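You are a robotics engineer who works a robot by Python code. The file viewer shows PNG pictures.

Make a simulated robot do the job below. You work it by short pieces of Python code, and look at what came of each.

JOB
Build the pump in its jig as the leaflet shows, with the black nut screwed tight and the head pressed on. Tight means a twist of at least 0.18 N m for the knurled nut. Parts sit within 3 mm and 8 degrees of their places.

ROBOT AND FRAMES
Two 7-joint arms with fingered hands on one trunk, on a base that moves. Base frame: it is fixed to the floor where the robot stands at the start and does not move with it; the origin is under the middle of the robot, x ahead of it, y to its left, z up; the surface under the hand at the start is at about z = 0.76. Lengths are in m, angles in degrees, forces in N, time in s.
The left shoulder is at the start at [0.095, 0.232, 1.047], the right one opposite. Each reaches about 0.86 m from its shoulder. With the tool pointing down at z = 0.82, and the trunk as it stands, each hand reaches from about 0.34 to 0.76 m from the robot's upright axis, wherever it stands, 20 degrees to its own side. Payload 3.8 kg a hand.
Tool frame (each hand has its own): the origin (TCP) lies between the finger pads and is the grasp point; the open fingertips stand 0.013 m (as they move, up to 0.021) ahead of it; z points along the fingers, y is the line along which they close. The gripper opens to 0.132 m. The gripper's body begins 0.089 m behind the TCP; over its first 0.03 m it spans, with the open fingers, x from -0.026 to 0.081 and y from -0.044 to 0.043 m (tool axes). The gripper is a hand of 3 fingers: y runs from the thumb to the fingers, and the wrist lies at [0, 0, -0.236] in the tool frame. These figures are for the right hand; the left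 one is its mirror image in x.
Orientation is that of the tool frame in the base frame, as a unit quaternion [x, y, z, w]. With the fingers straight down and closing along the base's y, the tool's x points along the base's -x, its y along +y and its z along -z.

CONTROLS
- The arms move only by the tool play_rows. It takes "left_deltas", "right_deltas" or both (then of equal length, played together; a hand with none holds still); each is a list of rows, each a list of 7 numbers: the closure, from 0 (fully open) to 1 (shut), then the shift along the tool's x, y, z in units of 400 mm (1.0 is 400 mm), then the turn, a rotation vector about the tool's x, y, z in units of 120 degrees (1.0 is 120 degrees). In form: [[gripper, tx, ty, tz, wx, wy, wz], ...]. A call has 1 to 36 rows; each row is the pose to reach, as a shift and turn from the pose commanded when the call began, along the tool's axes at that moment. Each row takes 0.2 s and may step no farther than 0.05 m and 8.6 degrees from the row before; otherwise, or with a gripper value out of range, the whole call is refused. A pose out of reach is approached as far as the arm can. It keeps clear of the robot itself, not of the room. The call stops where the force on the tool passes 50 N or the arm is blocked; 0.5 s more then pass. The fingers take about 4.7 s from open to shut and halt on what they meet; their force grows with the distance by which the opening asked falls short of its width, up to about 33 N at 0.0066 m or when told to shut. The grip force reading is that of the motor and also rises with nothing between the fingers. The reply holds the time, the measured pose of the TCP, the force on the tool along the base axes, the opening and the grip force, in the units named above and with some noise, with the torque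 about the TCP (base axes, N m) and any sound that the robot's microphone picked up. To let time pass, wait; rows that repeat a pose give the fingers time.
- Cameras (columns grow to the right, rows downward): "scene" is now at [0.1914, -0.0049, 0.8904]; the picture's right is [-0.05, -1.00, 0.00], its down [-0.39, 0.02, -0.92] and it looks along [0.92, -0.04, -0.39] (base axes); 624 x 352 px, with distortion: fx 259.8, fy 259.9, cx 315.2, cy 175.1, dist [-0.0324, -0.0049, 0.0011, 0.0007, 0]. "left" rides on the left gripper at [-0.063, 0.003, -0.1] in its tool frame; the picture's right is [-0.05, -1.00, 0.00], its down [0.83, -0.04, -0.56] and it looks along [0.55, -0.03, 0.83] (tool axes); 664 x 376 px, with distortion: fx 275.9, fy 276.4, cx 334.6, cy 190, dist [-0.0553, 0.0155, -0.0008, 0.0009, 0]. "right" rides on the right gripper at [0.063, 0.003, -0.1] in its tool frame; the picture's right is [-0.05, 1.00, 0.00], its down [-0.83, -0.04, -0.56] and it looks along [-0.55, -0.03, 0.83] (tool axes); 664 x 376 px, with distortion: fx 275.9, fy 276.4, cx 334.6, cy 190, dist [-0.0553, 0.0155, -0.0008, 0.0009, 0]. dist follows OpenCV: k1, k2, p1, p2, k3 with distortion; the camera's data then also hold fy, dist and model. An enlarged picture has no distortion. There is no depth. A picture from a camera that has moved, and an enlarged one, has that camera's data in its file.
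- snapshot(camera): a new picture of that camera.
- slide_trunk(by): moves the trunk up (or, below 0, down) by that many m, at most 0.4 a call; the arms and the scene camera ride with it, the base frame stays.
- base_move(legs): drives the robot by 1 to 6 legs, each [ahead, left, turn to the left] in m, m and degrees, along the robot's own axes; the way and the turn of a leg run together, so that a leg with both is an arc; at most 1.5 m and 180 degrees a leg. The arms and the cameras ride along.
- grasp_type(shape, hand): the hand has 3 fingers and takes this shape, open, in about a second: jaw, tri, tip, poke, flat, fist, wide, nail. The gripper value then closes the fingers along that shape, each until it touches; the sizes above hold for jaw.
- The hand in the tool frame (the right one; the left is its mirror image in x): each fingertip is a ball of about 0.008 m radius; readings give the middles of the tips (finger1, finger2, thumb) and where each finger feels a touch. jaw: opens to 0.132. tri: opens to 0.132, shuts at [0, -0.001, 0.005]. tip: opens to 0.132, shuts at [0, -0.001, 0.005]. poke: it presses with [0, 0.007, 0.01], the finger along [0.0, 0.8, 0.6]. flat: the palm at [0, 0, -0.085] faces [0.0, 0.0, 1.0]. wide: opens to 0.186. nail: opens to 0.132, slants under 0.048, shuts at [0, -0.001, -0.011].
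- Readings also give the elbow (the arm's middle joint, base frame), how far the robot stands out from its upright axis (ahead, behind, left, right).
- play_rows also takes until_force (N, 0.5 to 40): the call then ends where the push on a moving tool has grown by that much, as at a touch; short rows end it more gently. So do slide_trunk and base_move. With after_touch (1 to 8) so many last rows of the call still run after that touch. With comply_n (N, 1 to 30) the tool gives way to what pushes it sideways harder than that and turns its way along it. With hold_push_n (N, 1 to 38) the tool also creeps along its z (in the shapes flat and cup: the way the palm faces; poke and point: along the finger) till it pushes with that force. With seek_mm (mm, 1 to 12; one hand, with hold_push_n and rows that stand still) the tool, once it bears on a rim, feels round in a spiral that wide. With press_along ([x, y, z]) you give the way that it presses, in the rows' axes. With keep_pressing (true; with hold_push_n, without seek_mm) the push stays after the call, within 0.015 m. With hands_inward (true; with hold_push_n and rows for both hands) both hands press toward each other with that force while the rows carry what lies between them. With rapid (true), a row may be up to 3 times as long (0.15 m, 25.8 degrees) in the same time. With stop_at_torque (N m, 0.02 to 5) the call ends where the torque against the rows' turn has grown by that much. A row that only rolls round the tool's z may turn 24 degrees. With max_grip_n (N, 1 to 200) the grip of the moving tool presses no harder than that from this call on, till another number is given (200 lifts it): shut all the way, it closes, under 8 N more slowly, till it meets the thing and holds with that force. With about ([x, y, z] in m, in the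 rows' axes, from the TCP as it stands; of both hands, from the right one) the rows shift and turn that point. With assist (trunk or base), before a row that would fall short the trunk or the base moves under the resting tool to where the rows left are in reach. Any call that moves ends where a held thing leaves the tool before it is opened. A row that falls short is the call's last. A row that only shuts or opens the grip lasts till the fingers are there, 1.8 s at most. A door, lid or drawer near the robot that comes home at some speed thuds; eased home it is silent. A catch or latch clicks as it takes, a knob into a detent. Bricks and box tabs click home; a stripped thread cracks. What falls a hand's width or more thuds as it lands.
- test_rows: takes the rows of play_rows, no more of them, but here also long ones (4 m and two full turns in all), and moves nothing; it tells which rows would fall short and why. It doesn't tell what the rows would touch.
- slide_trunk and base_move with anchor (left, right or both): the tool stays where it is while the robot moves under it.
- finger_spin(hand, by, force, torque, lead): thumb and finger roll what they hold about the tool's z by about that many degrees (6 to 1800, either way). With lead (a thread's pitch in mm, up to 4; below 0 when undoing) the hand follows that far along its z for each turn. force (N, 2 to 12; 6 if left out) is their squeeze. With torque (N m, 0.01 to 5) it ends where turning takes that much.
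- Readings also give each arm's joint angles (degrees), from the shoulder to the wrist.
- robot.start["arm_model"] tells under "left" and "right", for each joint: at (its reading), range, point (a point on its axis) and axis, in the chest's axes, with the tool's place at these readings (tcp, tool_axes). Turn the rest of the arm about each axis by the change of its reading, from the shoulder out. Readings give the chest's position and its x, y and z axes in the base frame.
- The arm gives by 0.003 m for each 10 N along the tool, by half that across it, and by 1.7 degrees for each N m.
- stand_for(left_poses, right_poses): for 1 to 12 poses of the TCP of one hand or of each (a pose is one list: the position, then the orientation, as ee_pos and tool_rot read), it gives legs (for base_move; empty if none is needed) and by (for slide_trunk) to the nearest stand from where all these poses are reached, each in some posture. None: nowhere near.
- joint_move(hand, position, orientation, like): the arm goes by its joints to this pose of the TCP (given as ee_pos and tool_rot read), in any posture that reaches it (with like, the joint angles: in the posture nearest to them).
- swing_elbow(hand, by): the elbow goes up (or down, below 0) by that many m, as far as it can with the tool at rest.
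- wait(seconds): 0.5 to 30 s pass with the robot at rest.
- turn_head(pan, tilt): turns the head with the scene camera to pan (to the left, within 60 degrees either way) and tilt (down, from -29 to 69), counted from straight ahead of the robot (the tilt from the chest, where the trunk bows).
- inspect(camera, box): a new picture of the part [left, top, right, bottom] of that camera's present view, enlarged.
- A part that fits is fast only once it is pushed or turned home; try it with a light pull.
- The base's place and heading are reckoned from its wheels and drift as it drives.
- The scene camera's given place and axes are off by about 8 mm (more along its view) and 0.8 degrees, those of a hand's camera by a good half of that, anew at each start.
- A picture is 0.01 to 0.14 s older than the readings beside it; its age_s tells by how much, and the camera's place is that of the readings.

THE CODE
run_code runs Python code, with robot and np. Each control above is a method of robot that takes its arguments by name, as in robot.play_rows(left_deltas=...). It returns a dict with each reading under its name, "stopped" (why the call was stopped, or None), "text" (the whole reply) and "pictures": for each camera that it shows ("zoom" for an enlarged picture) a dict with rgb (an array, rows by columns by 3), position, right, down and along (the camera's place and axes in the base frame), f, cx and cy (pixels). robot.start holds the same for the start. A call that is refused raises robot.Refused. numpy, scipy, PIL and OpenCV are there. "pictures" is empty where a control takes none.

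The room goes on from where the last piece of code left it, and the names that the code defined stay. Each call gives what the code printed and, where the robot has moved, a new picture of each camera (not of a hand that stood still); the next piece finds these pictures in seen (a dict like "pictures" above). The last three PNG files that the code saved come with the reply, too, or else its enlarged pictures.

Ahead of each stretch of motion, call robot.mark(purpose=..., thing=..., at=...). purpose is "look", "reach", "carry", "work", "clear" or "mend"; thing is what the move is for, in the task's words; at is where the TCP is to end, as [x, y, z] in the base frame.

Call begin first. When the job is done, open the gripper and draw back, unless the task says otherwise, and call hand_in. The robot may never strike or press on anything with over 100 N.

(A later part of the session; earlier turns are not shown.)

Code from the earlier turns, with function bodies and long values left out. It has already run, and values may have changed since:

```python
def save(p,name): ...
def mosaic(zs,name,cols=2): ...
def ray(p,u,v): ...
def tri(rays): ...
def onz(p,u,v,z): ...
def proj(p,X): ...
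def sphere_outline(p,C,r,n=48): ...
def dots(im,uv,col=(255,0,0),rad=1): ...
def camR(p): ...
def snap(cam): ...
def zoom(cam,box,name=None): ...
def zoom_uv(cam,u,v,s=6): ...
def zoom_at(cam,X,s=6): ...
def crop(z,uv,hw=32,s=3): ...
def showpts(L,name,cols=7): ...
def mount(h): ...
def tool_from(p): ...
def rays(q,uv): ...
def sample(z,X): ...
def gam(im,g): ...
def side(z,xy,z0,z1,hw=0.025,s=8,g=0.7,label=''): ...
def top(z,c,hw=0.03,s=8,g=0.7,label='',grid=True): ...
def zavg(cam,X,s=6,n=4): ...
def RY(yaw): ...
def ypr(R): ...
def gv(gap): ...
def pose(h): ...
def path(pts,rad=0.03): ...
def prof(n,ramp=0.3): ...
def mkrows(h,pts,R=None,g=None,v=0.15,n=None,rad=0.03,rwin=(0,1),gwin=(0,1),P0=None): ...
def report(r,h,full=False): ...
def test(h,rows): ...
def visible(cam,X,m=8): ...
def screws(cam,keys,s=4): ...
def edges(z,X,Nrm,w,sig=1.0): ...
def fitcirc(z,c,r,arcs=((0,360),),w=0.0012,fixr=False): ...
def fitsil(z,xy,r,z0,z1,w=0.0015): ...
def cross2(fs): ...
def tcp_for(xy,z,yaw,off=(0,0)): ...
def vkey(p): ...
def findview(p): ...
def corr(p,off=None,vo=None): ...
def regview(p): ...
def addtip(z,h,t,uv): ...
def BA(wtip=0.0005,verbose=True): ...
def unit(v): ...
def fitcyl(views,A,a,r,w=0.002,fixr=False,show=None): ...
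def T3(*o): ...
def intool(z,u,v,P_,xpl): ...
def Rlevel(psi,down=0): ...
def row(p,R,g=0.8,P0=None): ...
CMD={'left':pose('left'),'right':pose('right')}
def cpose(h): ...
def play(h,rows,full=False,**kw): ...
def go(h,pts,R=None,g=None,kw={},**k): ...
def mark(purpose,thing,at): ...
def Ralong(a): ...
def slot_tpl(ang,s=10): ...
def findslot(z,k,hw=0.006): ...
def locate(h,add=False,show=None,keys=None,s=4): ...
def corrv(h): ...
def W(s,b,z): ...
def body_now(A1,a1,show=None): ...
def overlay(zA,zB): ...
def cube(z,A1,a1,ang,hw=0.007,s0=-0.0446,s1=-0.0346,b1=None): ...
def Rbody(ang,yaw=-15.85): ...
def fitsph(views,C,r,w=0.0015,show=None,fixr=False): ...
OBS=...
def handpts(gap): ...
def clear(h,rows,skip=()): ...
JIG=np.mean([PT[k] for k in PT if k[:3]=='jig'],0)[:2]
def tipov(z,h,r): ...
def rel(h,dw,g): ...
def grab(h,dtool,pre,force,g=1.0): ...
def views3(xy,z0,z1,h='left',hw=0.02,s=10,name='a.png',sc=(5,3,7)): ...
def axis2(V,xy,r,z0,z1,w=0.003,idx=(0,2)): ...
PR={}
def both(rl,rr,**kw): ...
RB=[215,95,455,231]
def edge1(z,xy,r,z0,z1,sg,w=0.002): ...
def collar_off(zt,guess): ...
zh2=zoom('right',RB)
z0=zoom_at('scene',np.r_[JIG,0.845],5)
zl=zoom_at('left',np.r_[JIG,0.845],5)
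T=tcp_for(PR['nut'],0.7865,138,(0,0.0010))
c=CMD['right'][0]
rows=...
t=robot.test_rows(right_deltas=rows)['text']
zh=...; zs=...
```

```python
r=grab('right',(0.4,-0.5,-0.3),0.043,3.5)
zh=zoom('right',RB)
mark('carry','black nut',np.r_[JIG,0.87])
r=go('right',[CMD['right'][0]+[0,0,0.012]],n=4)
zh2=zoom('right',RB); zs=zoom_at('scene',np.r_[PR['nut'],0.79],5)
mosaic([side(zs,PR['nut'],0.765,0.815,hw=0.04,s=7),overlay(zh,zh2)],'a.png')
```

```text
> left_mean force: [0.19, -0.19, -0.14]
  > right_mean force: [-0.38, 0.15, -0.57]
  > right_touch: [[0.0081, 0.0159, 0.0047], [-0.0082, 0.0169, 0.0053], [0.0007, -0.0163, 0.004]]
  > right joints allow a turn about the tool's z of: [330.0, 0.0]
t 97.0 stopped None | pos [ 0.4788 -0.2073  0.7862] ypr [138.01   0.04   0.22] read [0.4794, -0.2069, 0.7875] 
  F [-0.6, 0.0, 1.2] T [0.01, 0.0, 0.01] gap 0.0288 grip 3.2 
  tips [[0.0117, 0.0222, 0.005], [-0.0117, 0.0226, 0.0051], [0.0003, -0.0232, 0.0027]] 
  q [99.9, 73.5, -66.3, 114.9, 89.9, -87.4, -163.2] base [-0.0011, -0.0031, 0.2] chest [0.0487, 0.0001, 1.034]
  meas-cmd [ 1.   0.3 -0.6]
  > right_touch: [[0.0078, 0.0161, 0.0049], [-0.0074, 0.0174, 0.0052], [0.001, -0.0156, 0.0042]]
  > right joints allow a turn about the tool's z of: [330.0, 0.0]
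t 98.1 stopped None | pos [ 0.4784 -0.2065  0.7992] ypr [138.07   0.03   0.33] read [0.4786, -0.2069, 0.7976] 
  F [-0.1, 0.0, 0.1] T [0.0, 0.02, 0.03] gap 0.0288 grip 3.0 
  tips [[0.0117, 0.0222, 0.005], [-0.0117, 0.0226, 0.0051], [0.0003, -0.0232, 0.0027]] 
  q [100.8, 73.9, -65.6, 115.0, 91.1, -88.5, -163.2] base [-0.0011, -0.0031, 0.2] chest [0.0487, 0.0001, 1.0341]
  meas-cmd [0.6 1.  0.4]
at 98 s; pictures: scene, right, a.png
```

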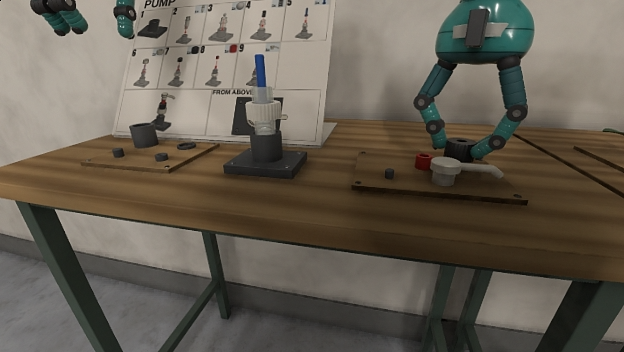

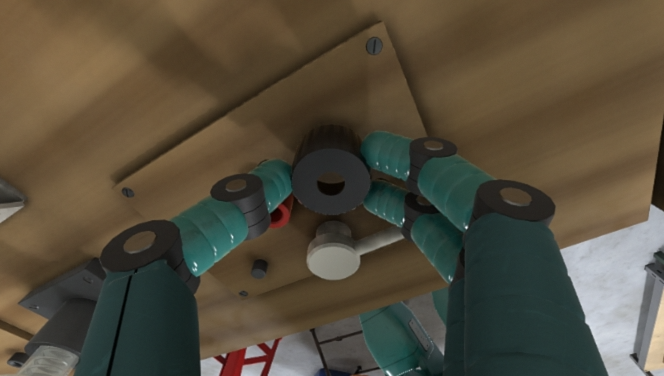

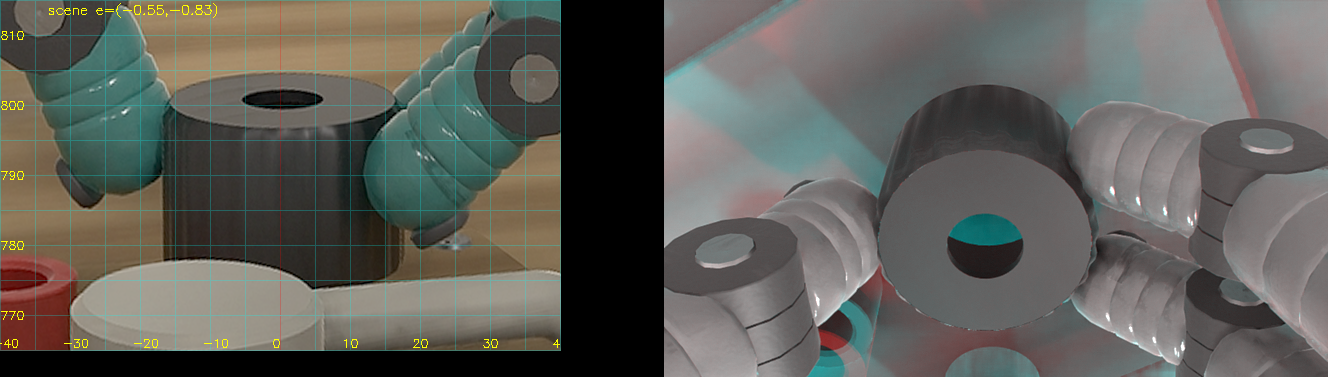

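```python
OBS.pop('nut')
T=tcp_for(JIG,0.904,138,(0.0003,0.001))+[0,0,0.0003]; c=CMD['right'][0]
rows=mkrows('right',[[c[0],c[1],0.945],[T[0],T[1],0.943],T],RY(138),n=19,rad=[0.08,0.02],P0=CMD['right'])
t=robot.test_rows(right_deltas=rows)['text']; print(t)
if t.startswith('every'):
    r=play('right',rows); LR1=locate('right'); locate('left',keys=['L_fr','L_nr','jig_fl','jig_nl','jig_nr','jig_fr','R_nl','R_fl'],s=6)
    V=views3(JIG,0.85,0.92,h='right',hw=0.025,s=9,sc=(4,2.5,5))
    zh3=zoom('right',RB); mosaic([overlay(zh2,zh3),top(zh3,np.r_[JIG,0.9075],hw=0.022)],'b.png')
```

```text
every row is in reach
right fingertips at the last pose, as now bent (base frame): [[0.507, 0.008, 0.9], [0.49, 0.024, 0.9], [0.529, 0.049, 0.901]]
  > right_touch: [[0.0075, 0.0169, 0.0051], [-0.0079, 0.0174, 0.0046], [0.0007, -0.0155, 0.0047]]
  > right joints allow a turn about the tool's z of: [330.0, -20.0]
t 102.3 stopped None | pos [0.5107 0.0331 0.9049] ypr [137.98  -0.     0.22] read [0.5126, 0.0332, 0.906] 
  F [-0.6, 0.5, -0.8] T [-0.01, -0.02, 0.0] gap 0.0288 grip 3.0 
  tips [[0.0117, 0.0222, 0.005], [-0.0117, 0.0226, 0.0051], [0.0003, -0.0232, 0.0027]] 
  q [124.5, 34.8, -67.5, 83.3, 96.3, -99.7, -151.1] base [-0.0011, -0.0031, 0.2] chest [0.0487, 0.0001, 1.0343]
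  meas-cmd [-2.3  1.7  0.6]
locate right ['L_fl', 'L_fr', 'R_nl', 'jig_fl', 'jig_fr', 'jig_nr'] d [-0.29 -0.27 -1.08] [-0.03  0.1  -0.02] max res 1.3
locate left ['L_fr', 'L_nr', 'jig_fl', 'jig_nl', 'jig_nr', 'R_nl', 'R_fl'] d [-1.05  1.55 -0.08] [-0.09 -0.07 -0.03] max res 1.2
at 102 s; pictures: scene, right, a.png, b.png
```

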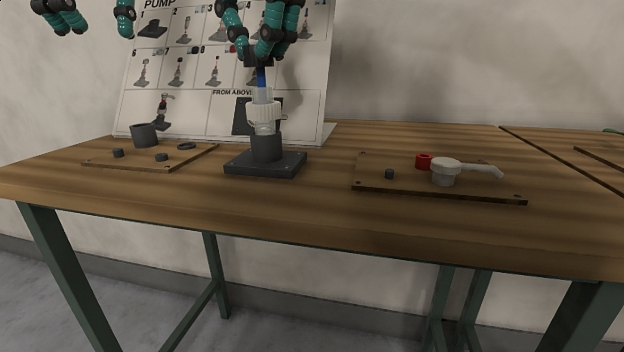

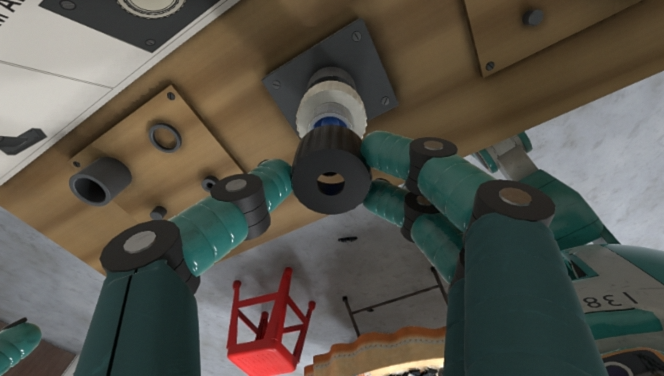

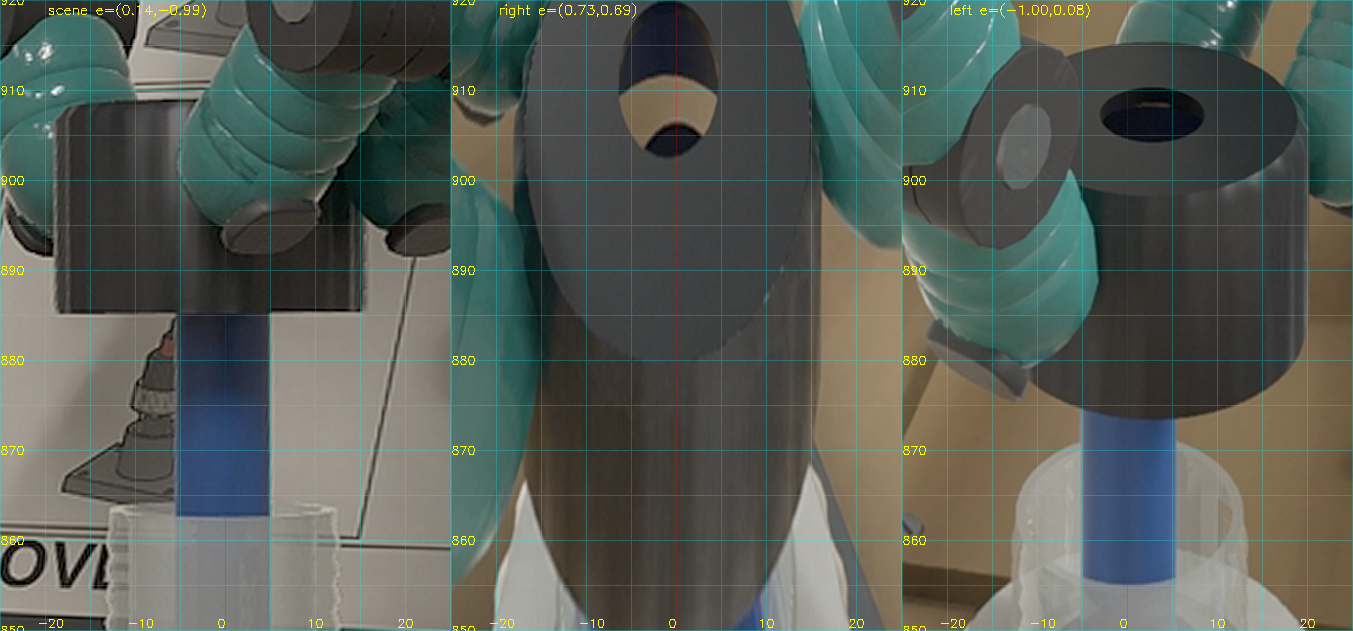

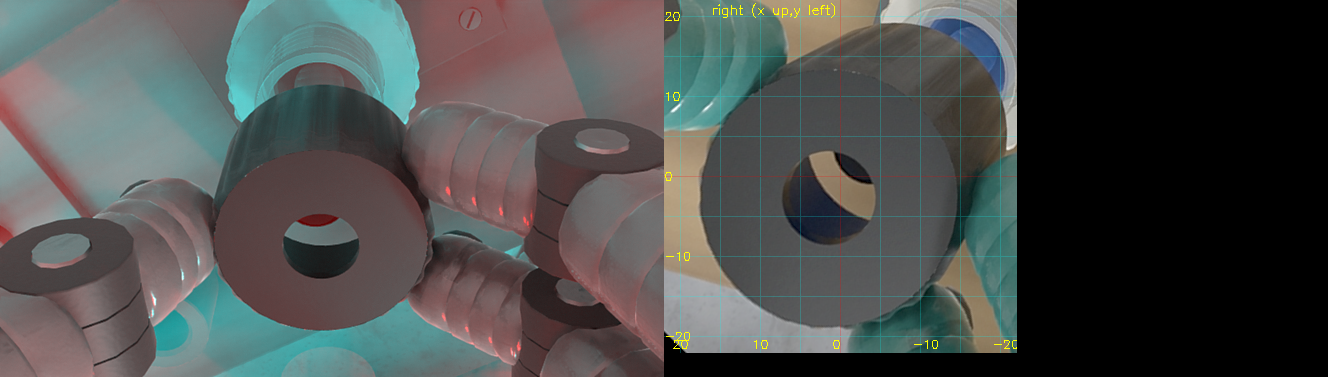

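```python
r=go('right',[CMD['right'][0]+[0.0021,-0.0008,-0.003]],n=2)
def nut_off(zb,guess=None,rod=(0.865,0.872)):
    guess=JIG if guess is None else guess
    zl=zoom_at('left',np.r_[JIG,zb],6); zs=zoom_at('scene',np.r_[JIG,zb],5)
    a_=[edge1(zs,guess,0.0173,zb+0.001,zb+0.005,s_) for s_ in(-1,1)]; print('scene nut',a_,round(np.mean(a_),2))
    print('left nut edge',edge1(zl,guess,0.0173,zb+0.002,zb+0.016,1)-17.3)
    if rod:
        for n,z in (('scene',zs),('left',zl)):
            b_=[edge1(z,JIG,0.00525,rod[0],rod[1],s_) for s_ in(-1,1)]; print(n,'rod',b_,round(np.mean(b_),2))
    mosaic([side(z,JIG,zb-0.03,zb+0.035,hw=0.025,s=9) for z in (zs,zl)],'a.png')
nut_off(0.8825,rod=(0.865,0.87))
```

```text
> right_touch: [[0.0079, 0.016, 0.0051], [-0.0079, 0.017, 0.0047], [0.002, -0.0158, 0.0041]]
  > right joints allow a turn about the tool's z of: [330.0, -20.0]
t 102.9 stopped None | pos [0.5153 0.0321 0.902 ] ypr [137.96   0.04   0.23] read [0.5164, 0.0309, 0.9025] 
  F [-0.2, 0.6, -0.1] T [-0.01, 0.01, -0.01] gap 0.0288 grip 3.5 
  tips [[0.0117, 0.0222, 0.005], [-0.0117, 0.0226, 0.0051], [0.0003, -0.0232, 0.0027]] 
  q [124.3, 34.8, -67.7, 82.7, 96.0, -99.6, -151.8] base [-0.0011, -0.0031, 0.2] chest [0.0488, 0.0001, 1.0342]
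  meas-cmd [0.1 1.6 0.7]
scene nut [-16.97, 16.9] -0.04
left nut edge -0.9299999999999997
scene rod [-5.65, 5.05] -0.3
left rod [-5.05, 5.32] 0.14
at 103 s; pictures: scene, right, a.png
```

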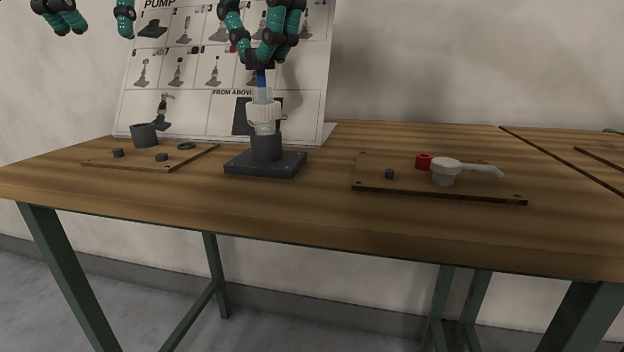

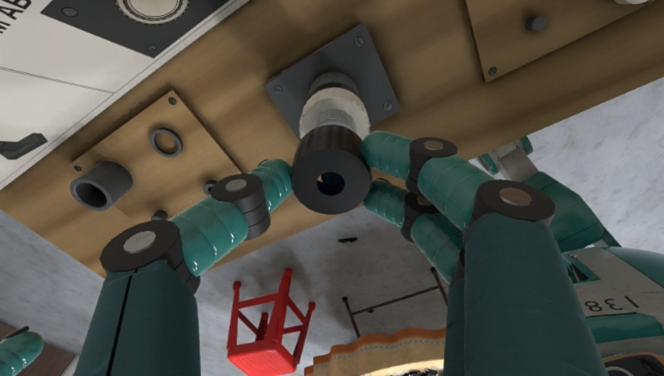

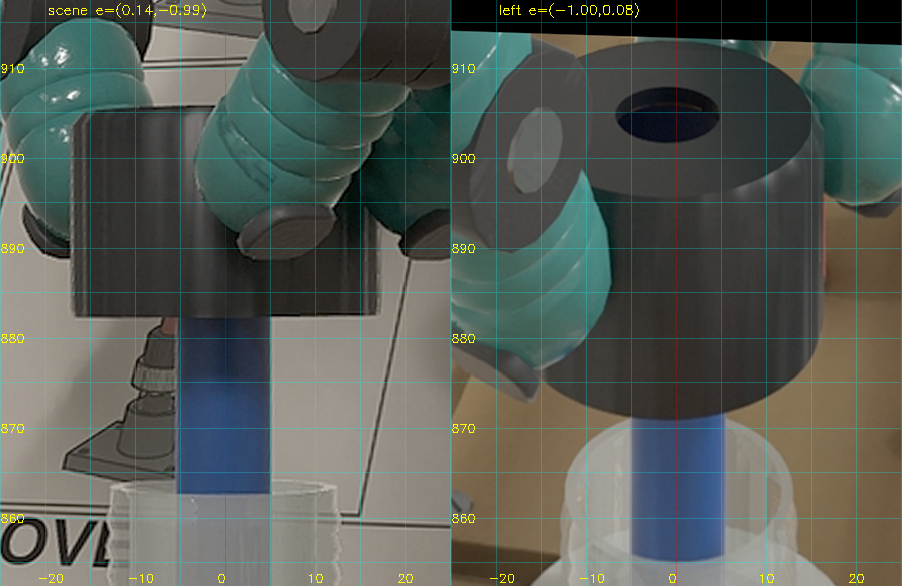

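```python
c=CMD['right'][0]
r=go('right',[c+[-0.0007,0.0001,-0.001],c+[-0.0007,0.0001,-0.009]],n=6,rad=0.001,kw=dict(until_force=2.2))
nut_off(0.8735,rod=None)
```

```text
> right_touch: [[0.0082, 0.0163, 0.005], [-0.0089, 0.0171, 0.0044], [0.0018, -0.0157, 0.0047]]
  > right joints allow a turn about the tool's z of: [330.0, -20.0]
t 104.4 stopped None | pos [0.5153 0.032  0.8924] ypr [138.03   0.07   0.24] read [0.5154, 0.031, 0.8922] 
  F [0.0, 0.2, -0.8] T [-0.03, -0.03, 0.02] gap 0.0288 grip 4.0 
  tips [[0.0117, 0.0222, 0.005], [-0.0117, 0.0226, 0.0051], [0.0003, -0.0232, 0.0027]] 
  q [123.3, 34.8, -68.0, 83.5, 95.3, -98.9, -151.5] base [-0.0011, -0.0031, 0.2] chest [0.0487, 0.0001, 1.0342]
  meas-cmd [0.8 1.4 0.1]
scene nut [-17.1, 16.9] -0.1
left nut edge -0.2699999999999996
at 104 s; pictures: scene, right, a.png
```

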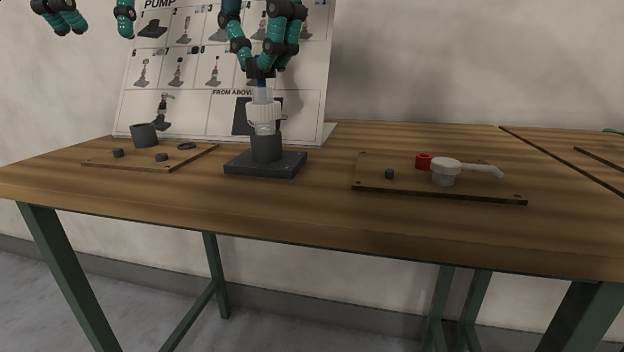

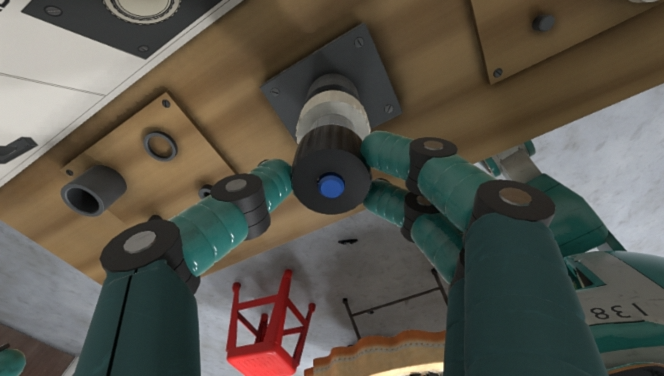

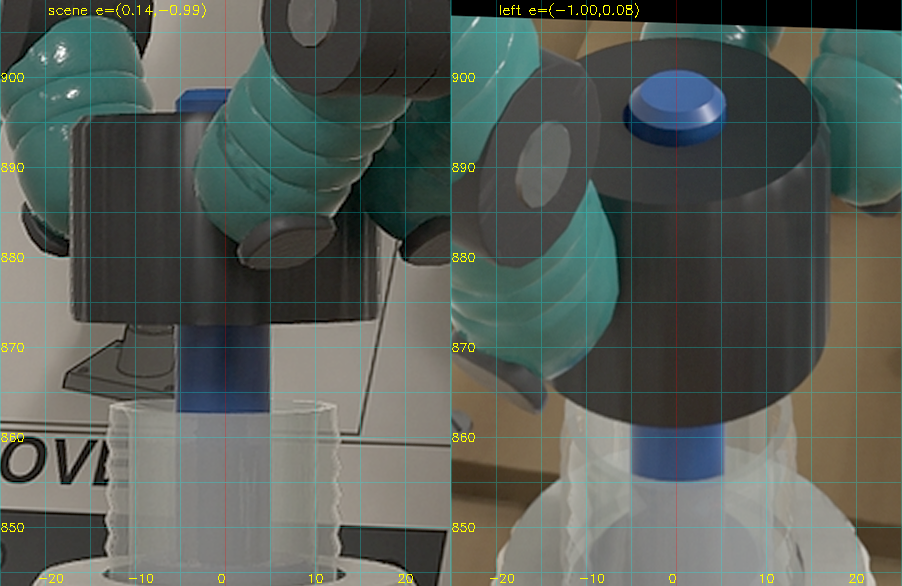

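```python
zs_=np.cumsum([2,2.5,2.5,1.5]+[1.3]*14)/1000
rows=[rel('right',[-0.0005,0.0001,-z_],1) for z_ in zs_]
r=play('right',rows,until_force=2.0)
LR2=locate('right'); p,R=cpose('right'); print(p)
nut_off(p[2]-0.0185,rod=None)
zh4=zoom('right',RB); mosaic([overlay(zh3,zh4)],'b.png',1)
```

```text
> right_touch: [[0.0084, 0.0156, 0.0053], [-0.0077, 0.0175, 0.0049], [0.001, -0.0165, 0.0035]]
  > right joints allow a turn about the tool's z of: [320.0, -20.0]
  > stopped in row 15 (right hand): the force on the tool changed by as much as was asked; the commanded pose now lies on the row's line, as far along as the tool got
t 107.9 stopped stopped in row 15 (right hand): the force on the tool changed by as much as was asked; the commanded pose now lies on the row's line, as far along as the tool got | pos [0.5148 0.0324 0.8739] ypr [137.91  -0.05   0.26] read [0.5143, 0.0314, 0.8738] 
  F [1.0, -0.1, 0.3] T [0.04, 0.01, -0.02] gap 0.0288 grip 3.8 
  tips [[0.0117, 0.0222, 0.005], [-0.0117, 0.0226, 0.0051], [0.0003, -0.0232, 0.0027]] 
  q [122.1, 34.9, -69.5, 84.5, 94.4, -96.8, -151.1] base [-0.0011, -0.0031, 0.2] chest [0.0493, -0.001, 1.0323]
  meas-cmd [0. 0. 0.]
locate right ['L_fl', 'L_fr', 'R_nl', 'jig_fl', 'jig_fr', 'jig_nr'] d [-1.77 -1.04 -1.74] [-0.04  0.19  0.09] max res 1.1
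[0.513  0.0314 0.8721]
scene nut [-17.7, 16.97] -0.37
left nut edge 0.129999999999999
at 108 s; pictures: scene, right, a.png, b.png
```

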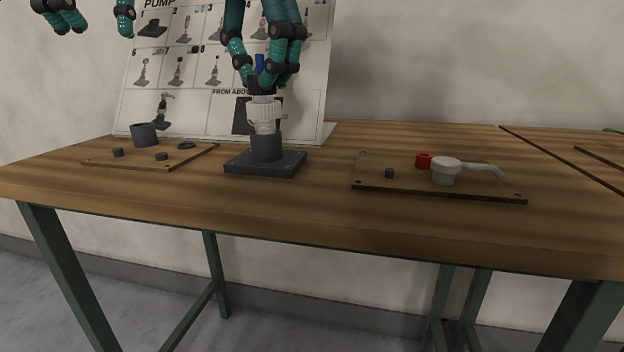

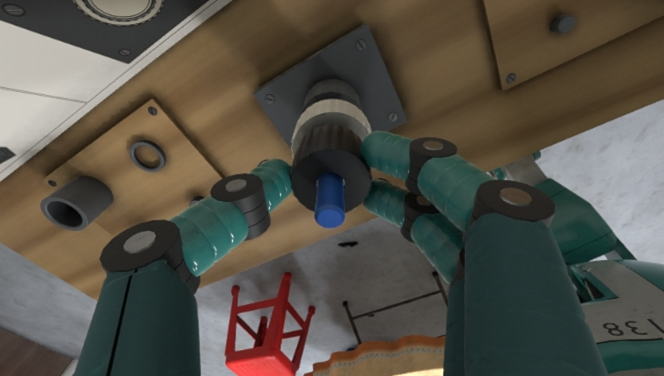

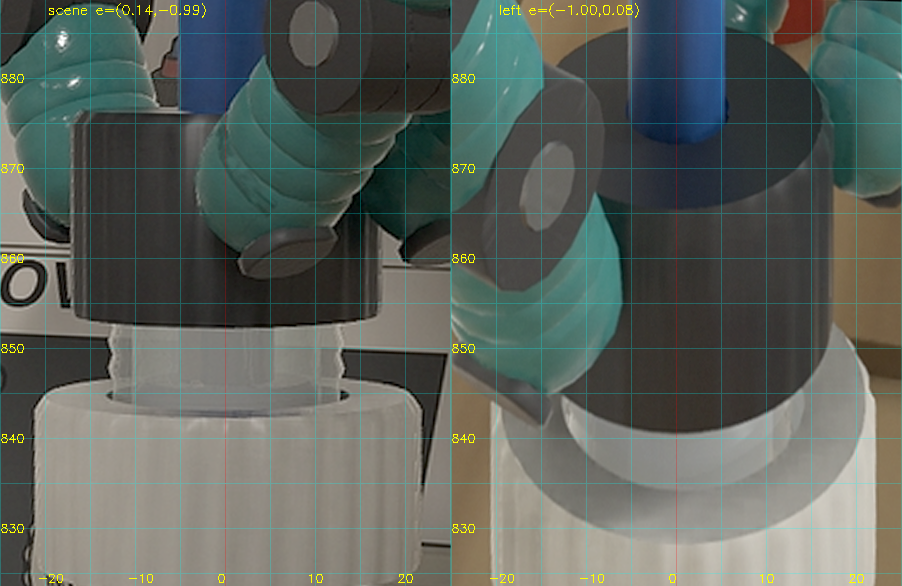

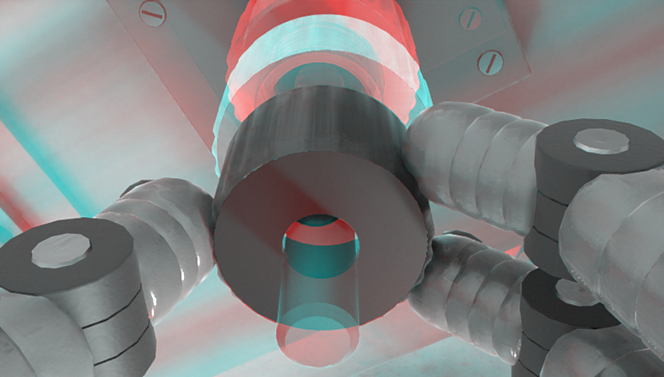

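```python
def spinrows(deg,g=1.0,lead=0.003,vmax=23.0,ramp=0.18):
    n=2
    while np.diff(np.r_[0,prof(n,ramp)]).max()*abs(deg)>vmax: n+=1
    return [[float(g),0.,0.,float(lead*deg*f/360/0.4),0.,0.,float(deg*f/120)] for f in prof(n,ramp)]
AB=[0.0,0.0009,0.0]
mark('work','black nut',np.r_[JIG,0.864])
rows=spinrows(310,vmax=20); print(len(rows))
r=play('right',rows,max_grip_n=6,hold_push_n=2,stop_at_torque=0.12,about=AB)
def nutview(name='a.png'):
    zl=zoom_at('left',np.r_[JIG,0.865],5); zs=zoom_at('scene',np.r_[JIG,0.862],4)
    mosaic([side(z,JIG,0.82,0.905,hw=0.03,s=8) for z in (zs,zl)],name); return zs,zl
_=nutview(); zh5=zoom('right',RB); mosaic([overlay(zh4,zh5)],'b.png',1)
```

```text
19
  > right_touch: [[0.0084, 0.0155, 0.0051], [-0.0084, 0.0167, 0.0058], [0.0006, -0.0157, 0.0039]]
  > right joints allow a turn about the tool's z of: [10.0, -330.0]
t 112.0 stopped None | pos [0.514  0.0317 0.8718] ypr [-171.88    0.12    0.09] read [0.5133, 0.0314, 0.8703] 
  F [0.0, 0.3, 0.2] T [0.0, 0.02, 0.02] gap 0.0273 grip 6.0 
  tips [[0.0117, 0.0222, 0.005], [-0.0117, 0.0226, 0.0051], [0.0005, -0.0227, 0.0044]] 
  q [119.2, 33.7, -65.3, 84.6, 91.1, -99.9, 159.1] base [-0.0011, -0.0031, 0.2] chest [0.0494, -0.001, 1.0323]
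  meas-cmd [0. 0. 0.]
at 112 s; pictures: scene, right, a.png, b.png
```

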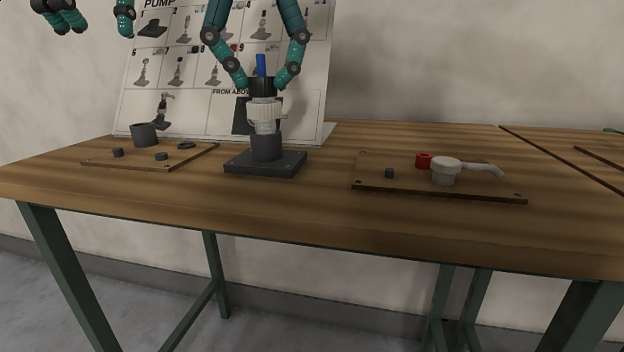

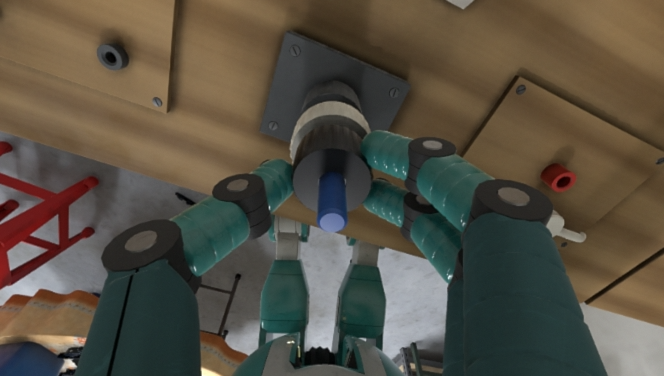

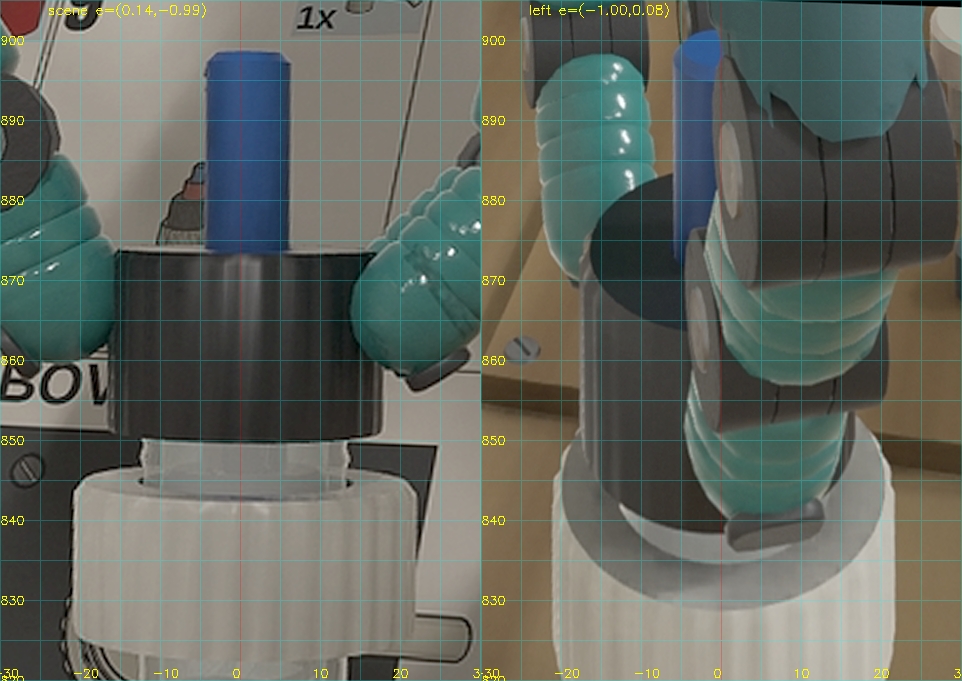

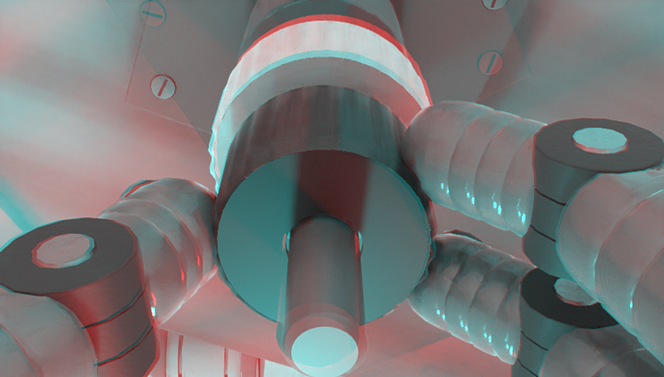

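```python
AB=[0.0,0.0013,0.0]
def rewind(deg,dw=(0,0,0),gap=0.042):
    rows=spinrows(-deg,g=gv(gap),lead=0,vmax=23.5,ramp=0.12); d=CMD['right'][1].T@np.array(dw,float)/0.4; n=len(rows)
    for i,w in enumerate(rows):
        for k in range(3): w[1+k]+=float(d[k]*min(1,(i+1)/3))
    return play('right',[[gv(gap),0,0,0,0,0,0]]+rows,about=AB)
r=rewind(315,(0,0.0007,0))
LR3=locate('right'); p,R=cpose('right'); print('nut centre at',(p+R@np.array(AB)-np.r_[JIG,0])*1000)
_=nutview()
```

```text
> right joints allow a turn about the tool's z of: [320.0, -10.0]
t 116.4 stopped None | pos [0.5141 0.0327 0.8718] ypr [142.98   0.35  -0.14] read [0.5148, 0.0322, 0.8706] 
  F [0.1, -0.1, 0.5] T [0.01, -0.01, 0.01] gap 0.0415 grip 0.0 
  tips [[0.0119, 0.0291, 0.0058], [-0.0122, 0.0289, 0.0054], [0.0002, -0.0301, 0.0037]] 
  q [118.9, 33.1, -64.5, 83.9, 90.6, -100.9, -156.1] base [-0.0011, -0.0031, 0.2] chest [0.0497, 0.0004, 1.0316]
  meas-cmd [ 0.1  0.2 -0. ]
locate right ['L_fl', 'L_fr', 'R_nl', 'jig_fl', 'jig_fr', 'jig_nr'] d [-0.76 -0.37 -2.44] [0.01 0.03 0.01] max res 1.3
nut centre at [ -0.0595   0.8978 869.3691]
at 116 s; pictures: scene, right, a.png
```

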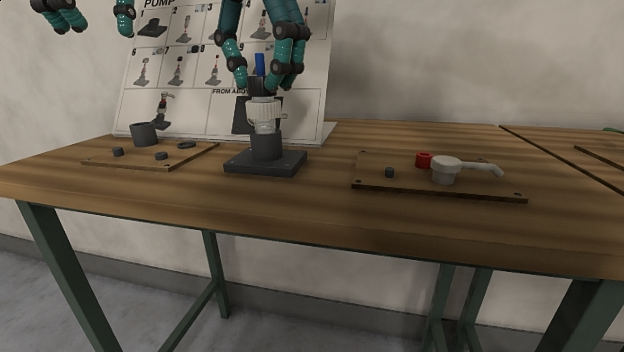

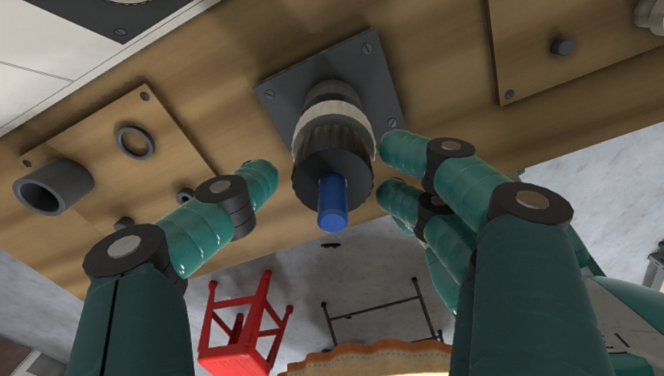

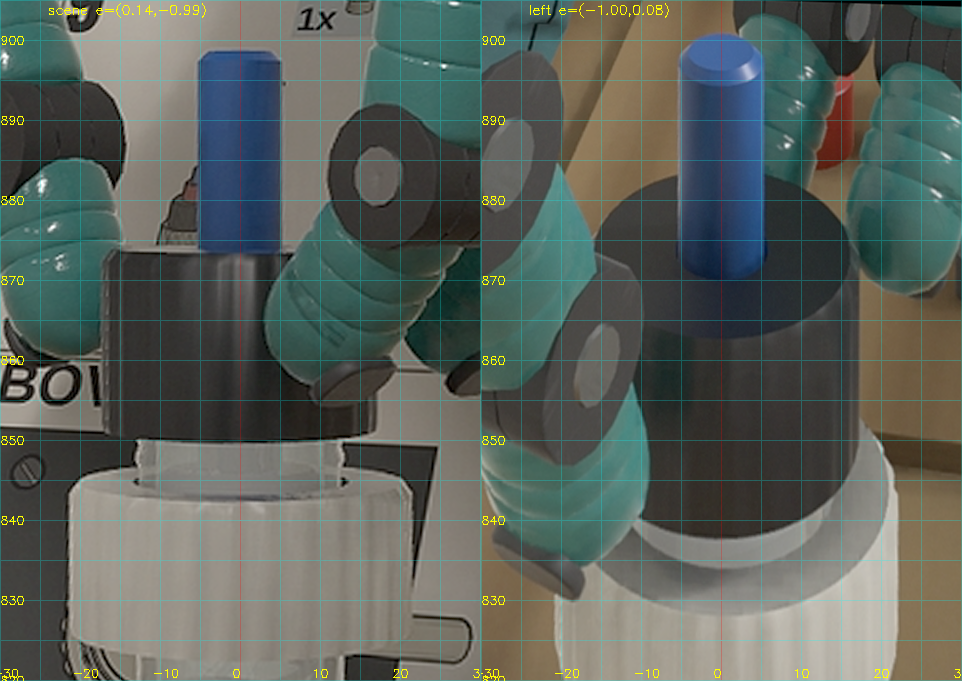

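```python
r=play('right',[[1.,0,0,0,0,0,0]],max_grip_n=8)
r=play('right',spinrows(315,vmax=21),hold_push_n=2,stop_at_torque=0.11,about=AB)
zs,zl=nutview()
def nut_top(zs,zg,xs=(-0.012,-0.007)):
    q=corr(zs); d=unit(JIG-q['position'][:2]); e=np.array([d[1],-d[0],0]); n=np.r_[d,0]; c=np.r_[JIG,zg]
    px=edges(zs,c+np.outer(np.linspace(*xs,20),e),np.tile([0,0,1.],(20,1)),0.002); o,dd=rays(q,px); Y=o+dd*(((c-o)@n)/(dd@n))[:,None]; return np.median(Y[:,2])
print(nut_top(zs,0.8715))
```

```text
> left_mean force: [-0.13, -0.02, -0.03]
  > right_mean force: [-0.08, 0.14, 0.23]
  > right_touch: [[0.0079, 0.0163, 0.0057], [-0.0081, 0.0164, 0.0051], [0.0012, -0.016, 0.0033]]
  > right joints allow a turn about the tool's z of: [320.0, -10.0]
t 117.8 stopped None | pos [0.5142 0.0325 0.8715] ypr [142.75   0.34  -0.16] read [0.5148, 0.0321, 0.8704] 
  F [-0.5, 0.3, -1.1] T [-0.01, 0.03, 0.0] gap 0.0269 grip 7.4 
  tips [[0.0119, 0.0207, 0.005], [-0.0116, 0.0208, 0.0049], [-0.0007, -0.0237, 0.0042]] 
  q [118.9, 33.1, -64.5, 83.9, 90.5, -100.9, -155.9] base [-0.0011, -0.0031, 0.2] chest [0.0497, 0.0004, 1.0316]
  meas-cmd [ 0.2  0.1 -0.3]
  > right_touch: [[0.0085, 0.0162, 0.0047], [-0.0082, 0.0155, 0.0054], [0.0007, -0.0169, 0.0037]]
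  > right joints allow a turn about the tool's z of: [10.0, -330.0]
t 122.0 stopped None | pos [0.5134 0.0316 0.8673] ypr [-172.06    0.16    0.12] read [0.5142, 0.0322, 0.8666] 
  F [0.7, -1.1, 2.8] T [0.01, 0.01, 0.02] gap 0.0272 grip 7.8 
  tips [[0.0119, 0.0207, 0.005], [-0.0116, 0.0208, 0.0049], [-0.0005, -0.0219, 0.0044]] 
  q [110.8, 28.4, -51.8, 84.2, 80.2, -110.3, 158.3] base [-0.0011, -0.0031, 0.2] chest [0.0495, 0.0004, 1.0316]
  meas-cmd [0. 0. 0.]
0.8707666666666669
at 122 s; pictures: scene, right, a.png
```

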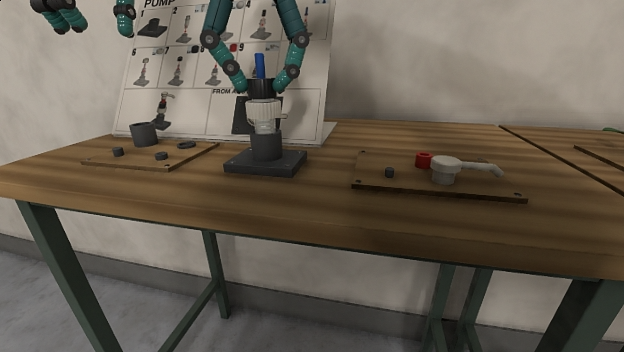

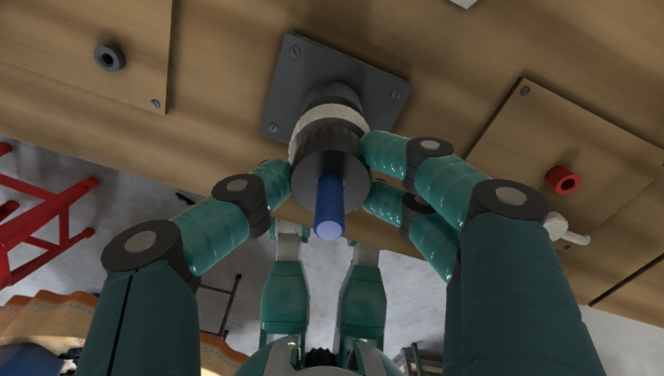

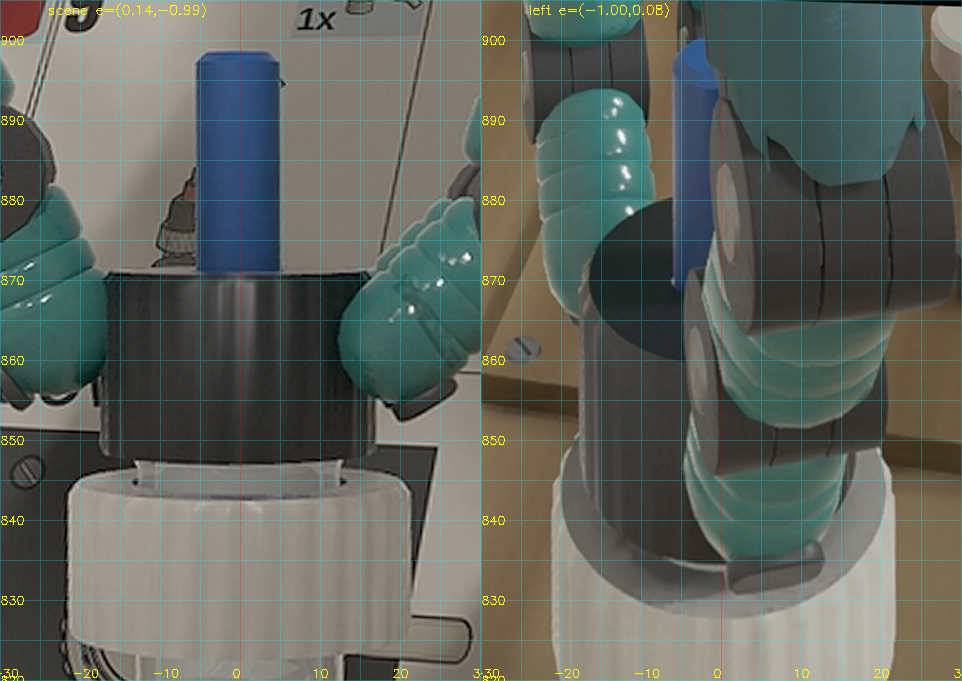

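```python
r=rewind(315,(0,0,0.0008))
LR4=locate('right'); p,R=cpose('right'); e=(p+R@np.array(AB)-np.r_[JIG+[-0.0001,0.0003],0]); print('grip centre off',e*1000)
dt=R.T@np.array([-e[0],-e[1],0])*1000*0.7
r=play('right',[[1.,0,0,0,0,0,0]],max_grip_n=8) if np.linalg.norm(dt)<0.7 else grab('right',dt,0.040,8)
r=play('right',spinrows(315,vmax=17),hold_push_n=2,stop_at_torque=0.10,about=AB)
zs,zl=nutview(); print(nut_top(zs,0.869))
```

```text
> right joints allow a turn about the tool's z of: [330.0, -10.0]
t 126.4 stopped None | pos [0.5136 0.0317 0.8666] ypr [143.12  -0.08   0.06] read [0.5146, 0.0312, 0.8665] 
  F [-0.2, -0.4, 0.2] T [0.01, 0.02, 0.05] gap 0.0411 grip 0.0 
  tips [[0.0119, 0.0298, 0.0063], [-0.0111, 0.0286, 0.0045], [0.0, -0.0295, 0.0045]] 
  q [117.5, 32.9, -63.1, 84.4, 88.9, -101.6, -156.2] base [-0.0011, -0.0031, 0.2] chest [0.0497, 0.0004, 1.0316]
  meas-cmd [ 0.2  0.1 -1.5]
locate right ['L_fl', 'L_fr', 'R_nl', 'jig_fl', 'jig_fr', 'jig_nr'] d [ 0.16 -0.48 -1.28] [-0.08  0.1  -0.05] max res 1.2
grip centre off [  0.4189  -0.4751 865.289 ]
  > left_mean force: [0.09, 0.18, 0.12]
  > right_mean force: [-0.12, -0.11, 0.12]
  > right_touch: [[0.0079, 0.0146, 0.0051], [-0.0075, 0.017, 0.0056], [-0.001, -0.0166, 0.004]]
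  > right joints allow a turn about the tool's z of: [330.0, -10.0]
t 127.9 stopped None | pos [0.5134 0.0318 0.8667] ypr [142.95  -0.07   0.05] read [0.5145, 0.0313, 0.8666] 
  F [0.3, -1.0, -1.2] T [0.02, -0.04, 0.0] gap 0.0259 grip 6.2 
  tips [[0.0116, 0.0217, 0.0051], [-0.0115, 0.0219, 0.0049], [-0.0004, -0.0232, 0.0044]] 
  q [117.5, 32.8, -63.1, 84.3, 88.9, -101.6, -156.0] base [-0.0011, -0.0031, 0.2] chest [0.0497, 0.0004, 1.0317]
  meas-cmd [ 0.1  0.2 -1.4]
  > right_touch: [[0.0083, 0.0162, 0.0048], [-0.0086, 0.0171, 0.0054], [-0.0003, -0.0161, 0.0036]]
  > right joints allow a turn about the tool's z of: [10.0, -330.0]
t 133.0 stopped None | pos [0.513  0.0318 0.8634] ypr [-171.87    0.04    0.29] read [0.5141, 0.0316, 0.8642] 
  F [1.3, 0.0, 3.1] T [-0.02, 0.01, 0.01] gap 0.026 grip 5.9 
  tips [[0.0116, 0.0217, 0.0051], [-0.0115, 0.0219, 0.0049], [0.0001, -0.0216, 0.0043]] 
  q [107.5, 26.1, -46.9, 84.5, 75.3, -114.0, 157.2] base [-0.0011, -0.0031, 0.2] chest [0.0495, 0.0004, 1.0317]
  meas-cmd [0. 0. 0.]
0.8680666666666667
at 133 s; pictures: scene, right, a.png
```

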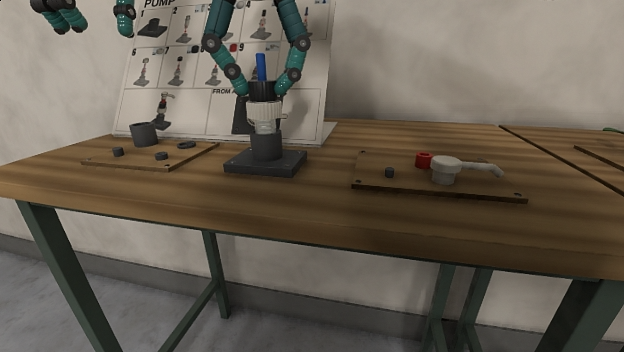

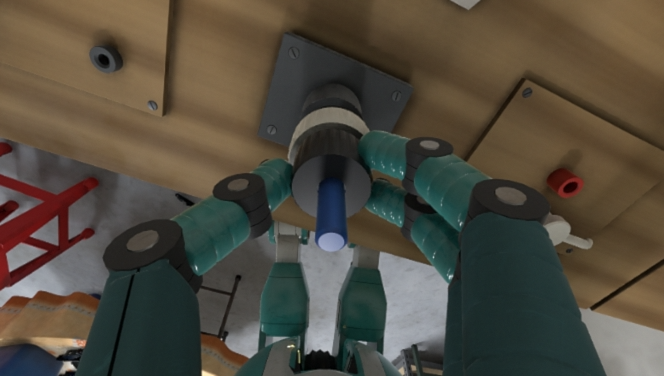

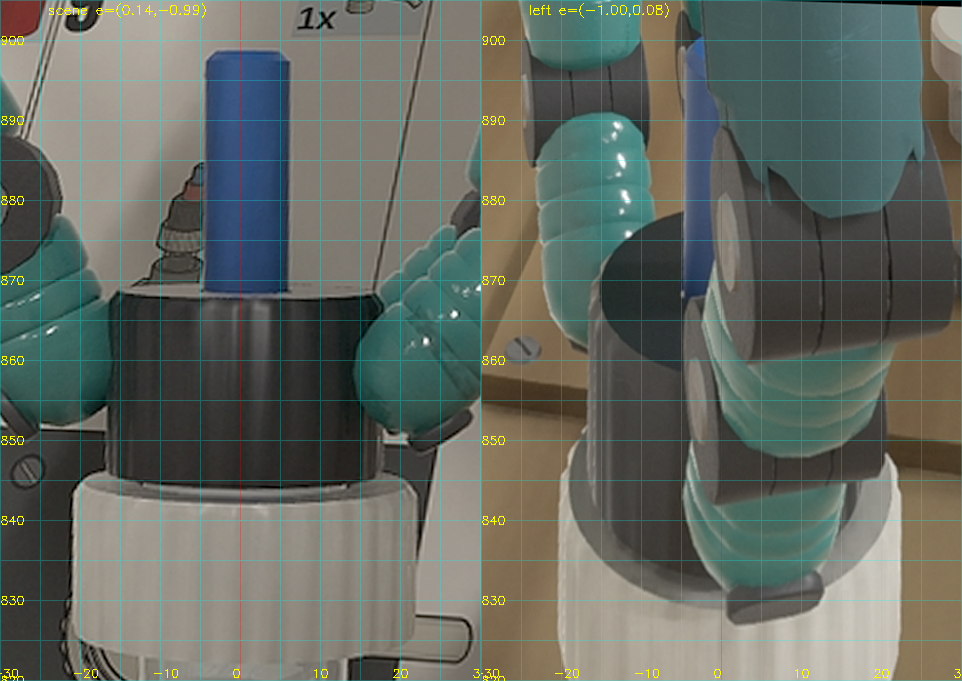

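```python
r=rewind(230,(0,0.0003,0.0018)); T0=r['right_ft_torque']
LR5=locate('right'); p,R=cpose('right'); e=(p+R@np.array(AB)-np.r_[JIG+[-0.0001,0.0001],0]); print('grip centre off',e*1000)
dt=R.T@np.array([-e[0],-e[1],0])*1000*0.7
r=play('right',[[1.,0,0,0,0,0,0]],max_grip_n=12) if np.linalg.norm(dt)<0.7 else grab('right',dt,0.040,12)
r=play('right',spinrows(190,vmax=9,ramp=0.1),hold_push_n=2,stop_at_torque=0.12,about=AB)
zs,zl=nutview(); print(nut_top(zs,0.867))
```

```text
> right joints allow a turn about the tool's z of: [240.0, -100.0]
t 136.7 stopped None | pos [0.5155 0.029  0.863 ] ypr [58.21  0.13  0.14] read [0.5151, 0.0301, 0.8635] 
  F [0.5, -1.1, -0.7] T [0.01, 0.0, 0.02] gap 0.04 grip 0.1 
  tips [[0.0117, 0.0283, 0.0054], [-0.0117, 0.0291, 0.0059], [-0.0005, -0.0301, 0.0041]] 
  q [118.3, 33.6, -65.1, 84.4, 90.4, -99.8, -71.5] base [-0.0011, -0.0031, 0.2] chest [0.0497, 0.0003, 1.0316]
  meas-cmd [ 2.5 -3.  -2.2]
locate right ['L_fr', 'L_nl', 'jig_fr', 'jig_nr'] d [-0.6   1.46 -0.78] [-0.    0.14  0.02] max res 0.4
grip centre off [  1.3101   0.7085 862.2798]
  > left_mean force: [0.48, -0.07, -0.26]
  > right_mean force: [-0.07, 0.1, -0.25]
  > right_touch: [[0.0084, 0.0178, 0.0052], [-0.0083, 0.0163, 0.0041], [0.0008, -0.0146, 0.004]]
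  > right joints allow a turn about the tool's z of: [240.0, -100.0]
t 138.3 stopped None | pos [0.5153 0.0285 0.8634] ypr [58.03  0.17  0.16] read [0.5149, 0.0296, 0.8639] 
  F [0.2, 0.8, 0.3] T [0.07, 0.05, -0.02] gap 0.0257 grip 11.9 
  tips [[0.0122, 0.0226, 0.0066], [-0.0124, 0.022, 0.0052], [0.0005, -0.0222, 0.0038]] 
  q [118.3, 33.8, -65.1, 84.5, 90.4, -99.8, -71.3] base [-0.0011, -0.0031, 0.2] chest [0.0497, 0.0004, 1.0316]
  meas-cmd [ 3.2 -3.  -1.8]
  > right_touch: [[0.0088, 0.0173, 0.005], [-0.0083, 0.0158, 0.0047], [0.0014, -0.0147, 0.0032]]
  > right joints allow a turn about the tool's z of: [70.0, -270.0]
  > stopped in row 23 (right hand): the torque grew by the amount asked; the commanded pose is now the measured one
t 143.2 stopped stopped in row 23 (right hand): the torque grew by the amount asked; the commanded pose is now the measured one | pos [0.5118 0.0301 0.862 ] ypr [-112.88    0.4    -0.11] read [0.5119, 0.0318, 0.8615] 
  F [-0.7, 0.2, 0.5] T [-0.02, 0.04, 0.03] gap 0.0259 grip 12.2 
  tips [[0.0116, 0.0225, 0.005], [-0.0124, 0.022, 0.0052], [0.0005, -0.0222, 0.0038]] 
  q [114.6, 31.5, -59.3, 84.8, 85.9, -104.4, 100.1] base [-0.0011, -0.0031, 0.2] chest [0.0496, 0.0004, 1.0316]
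  meas-cmd [0. 0. 0.]
0.8672333333333333
at 143 s; pictures: scene, right, a.png
```

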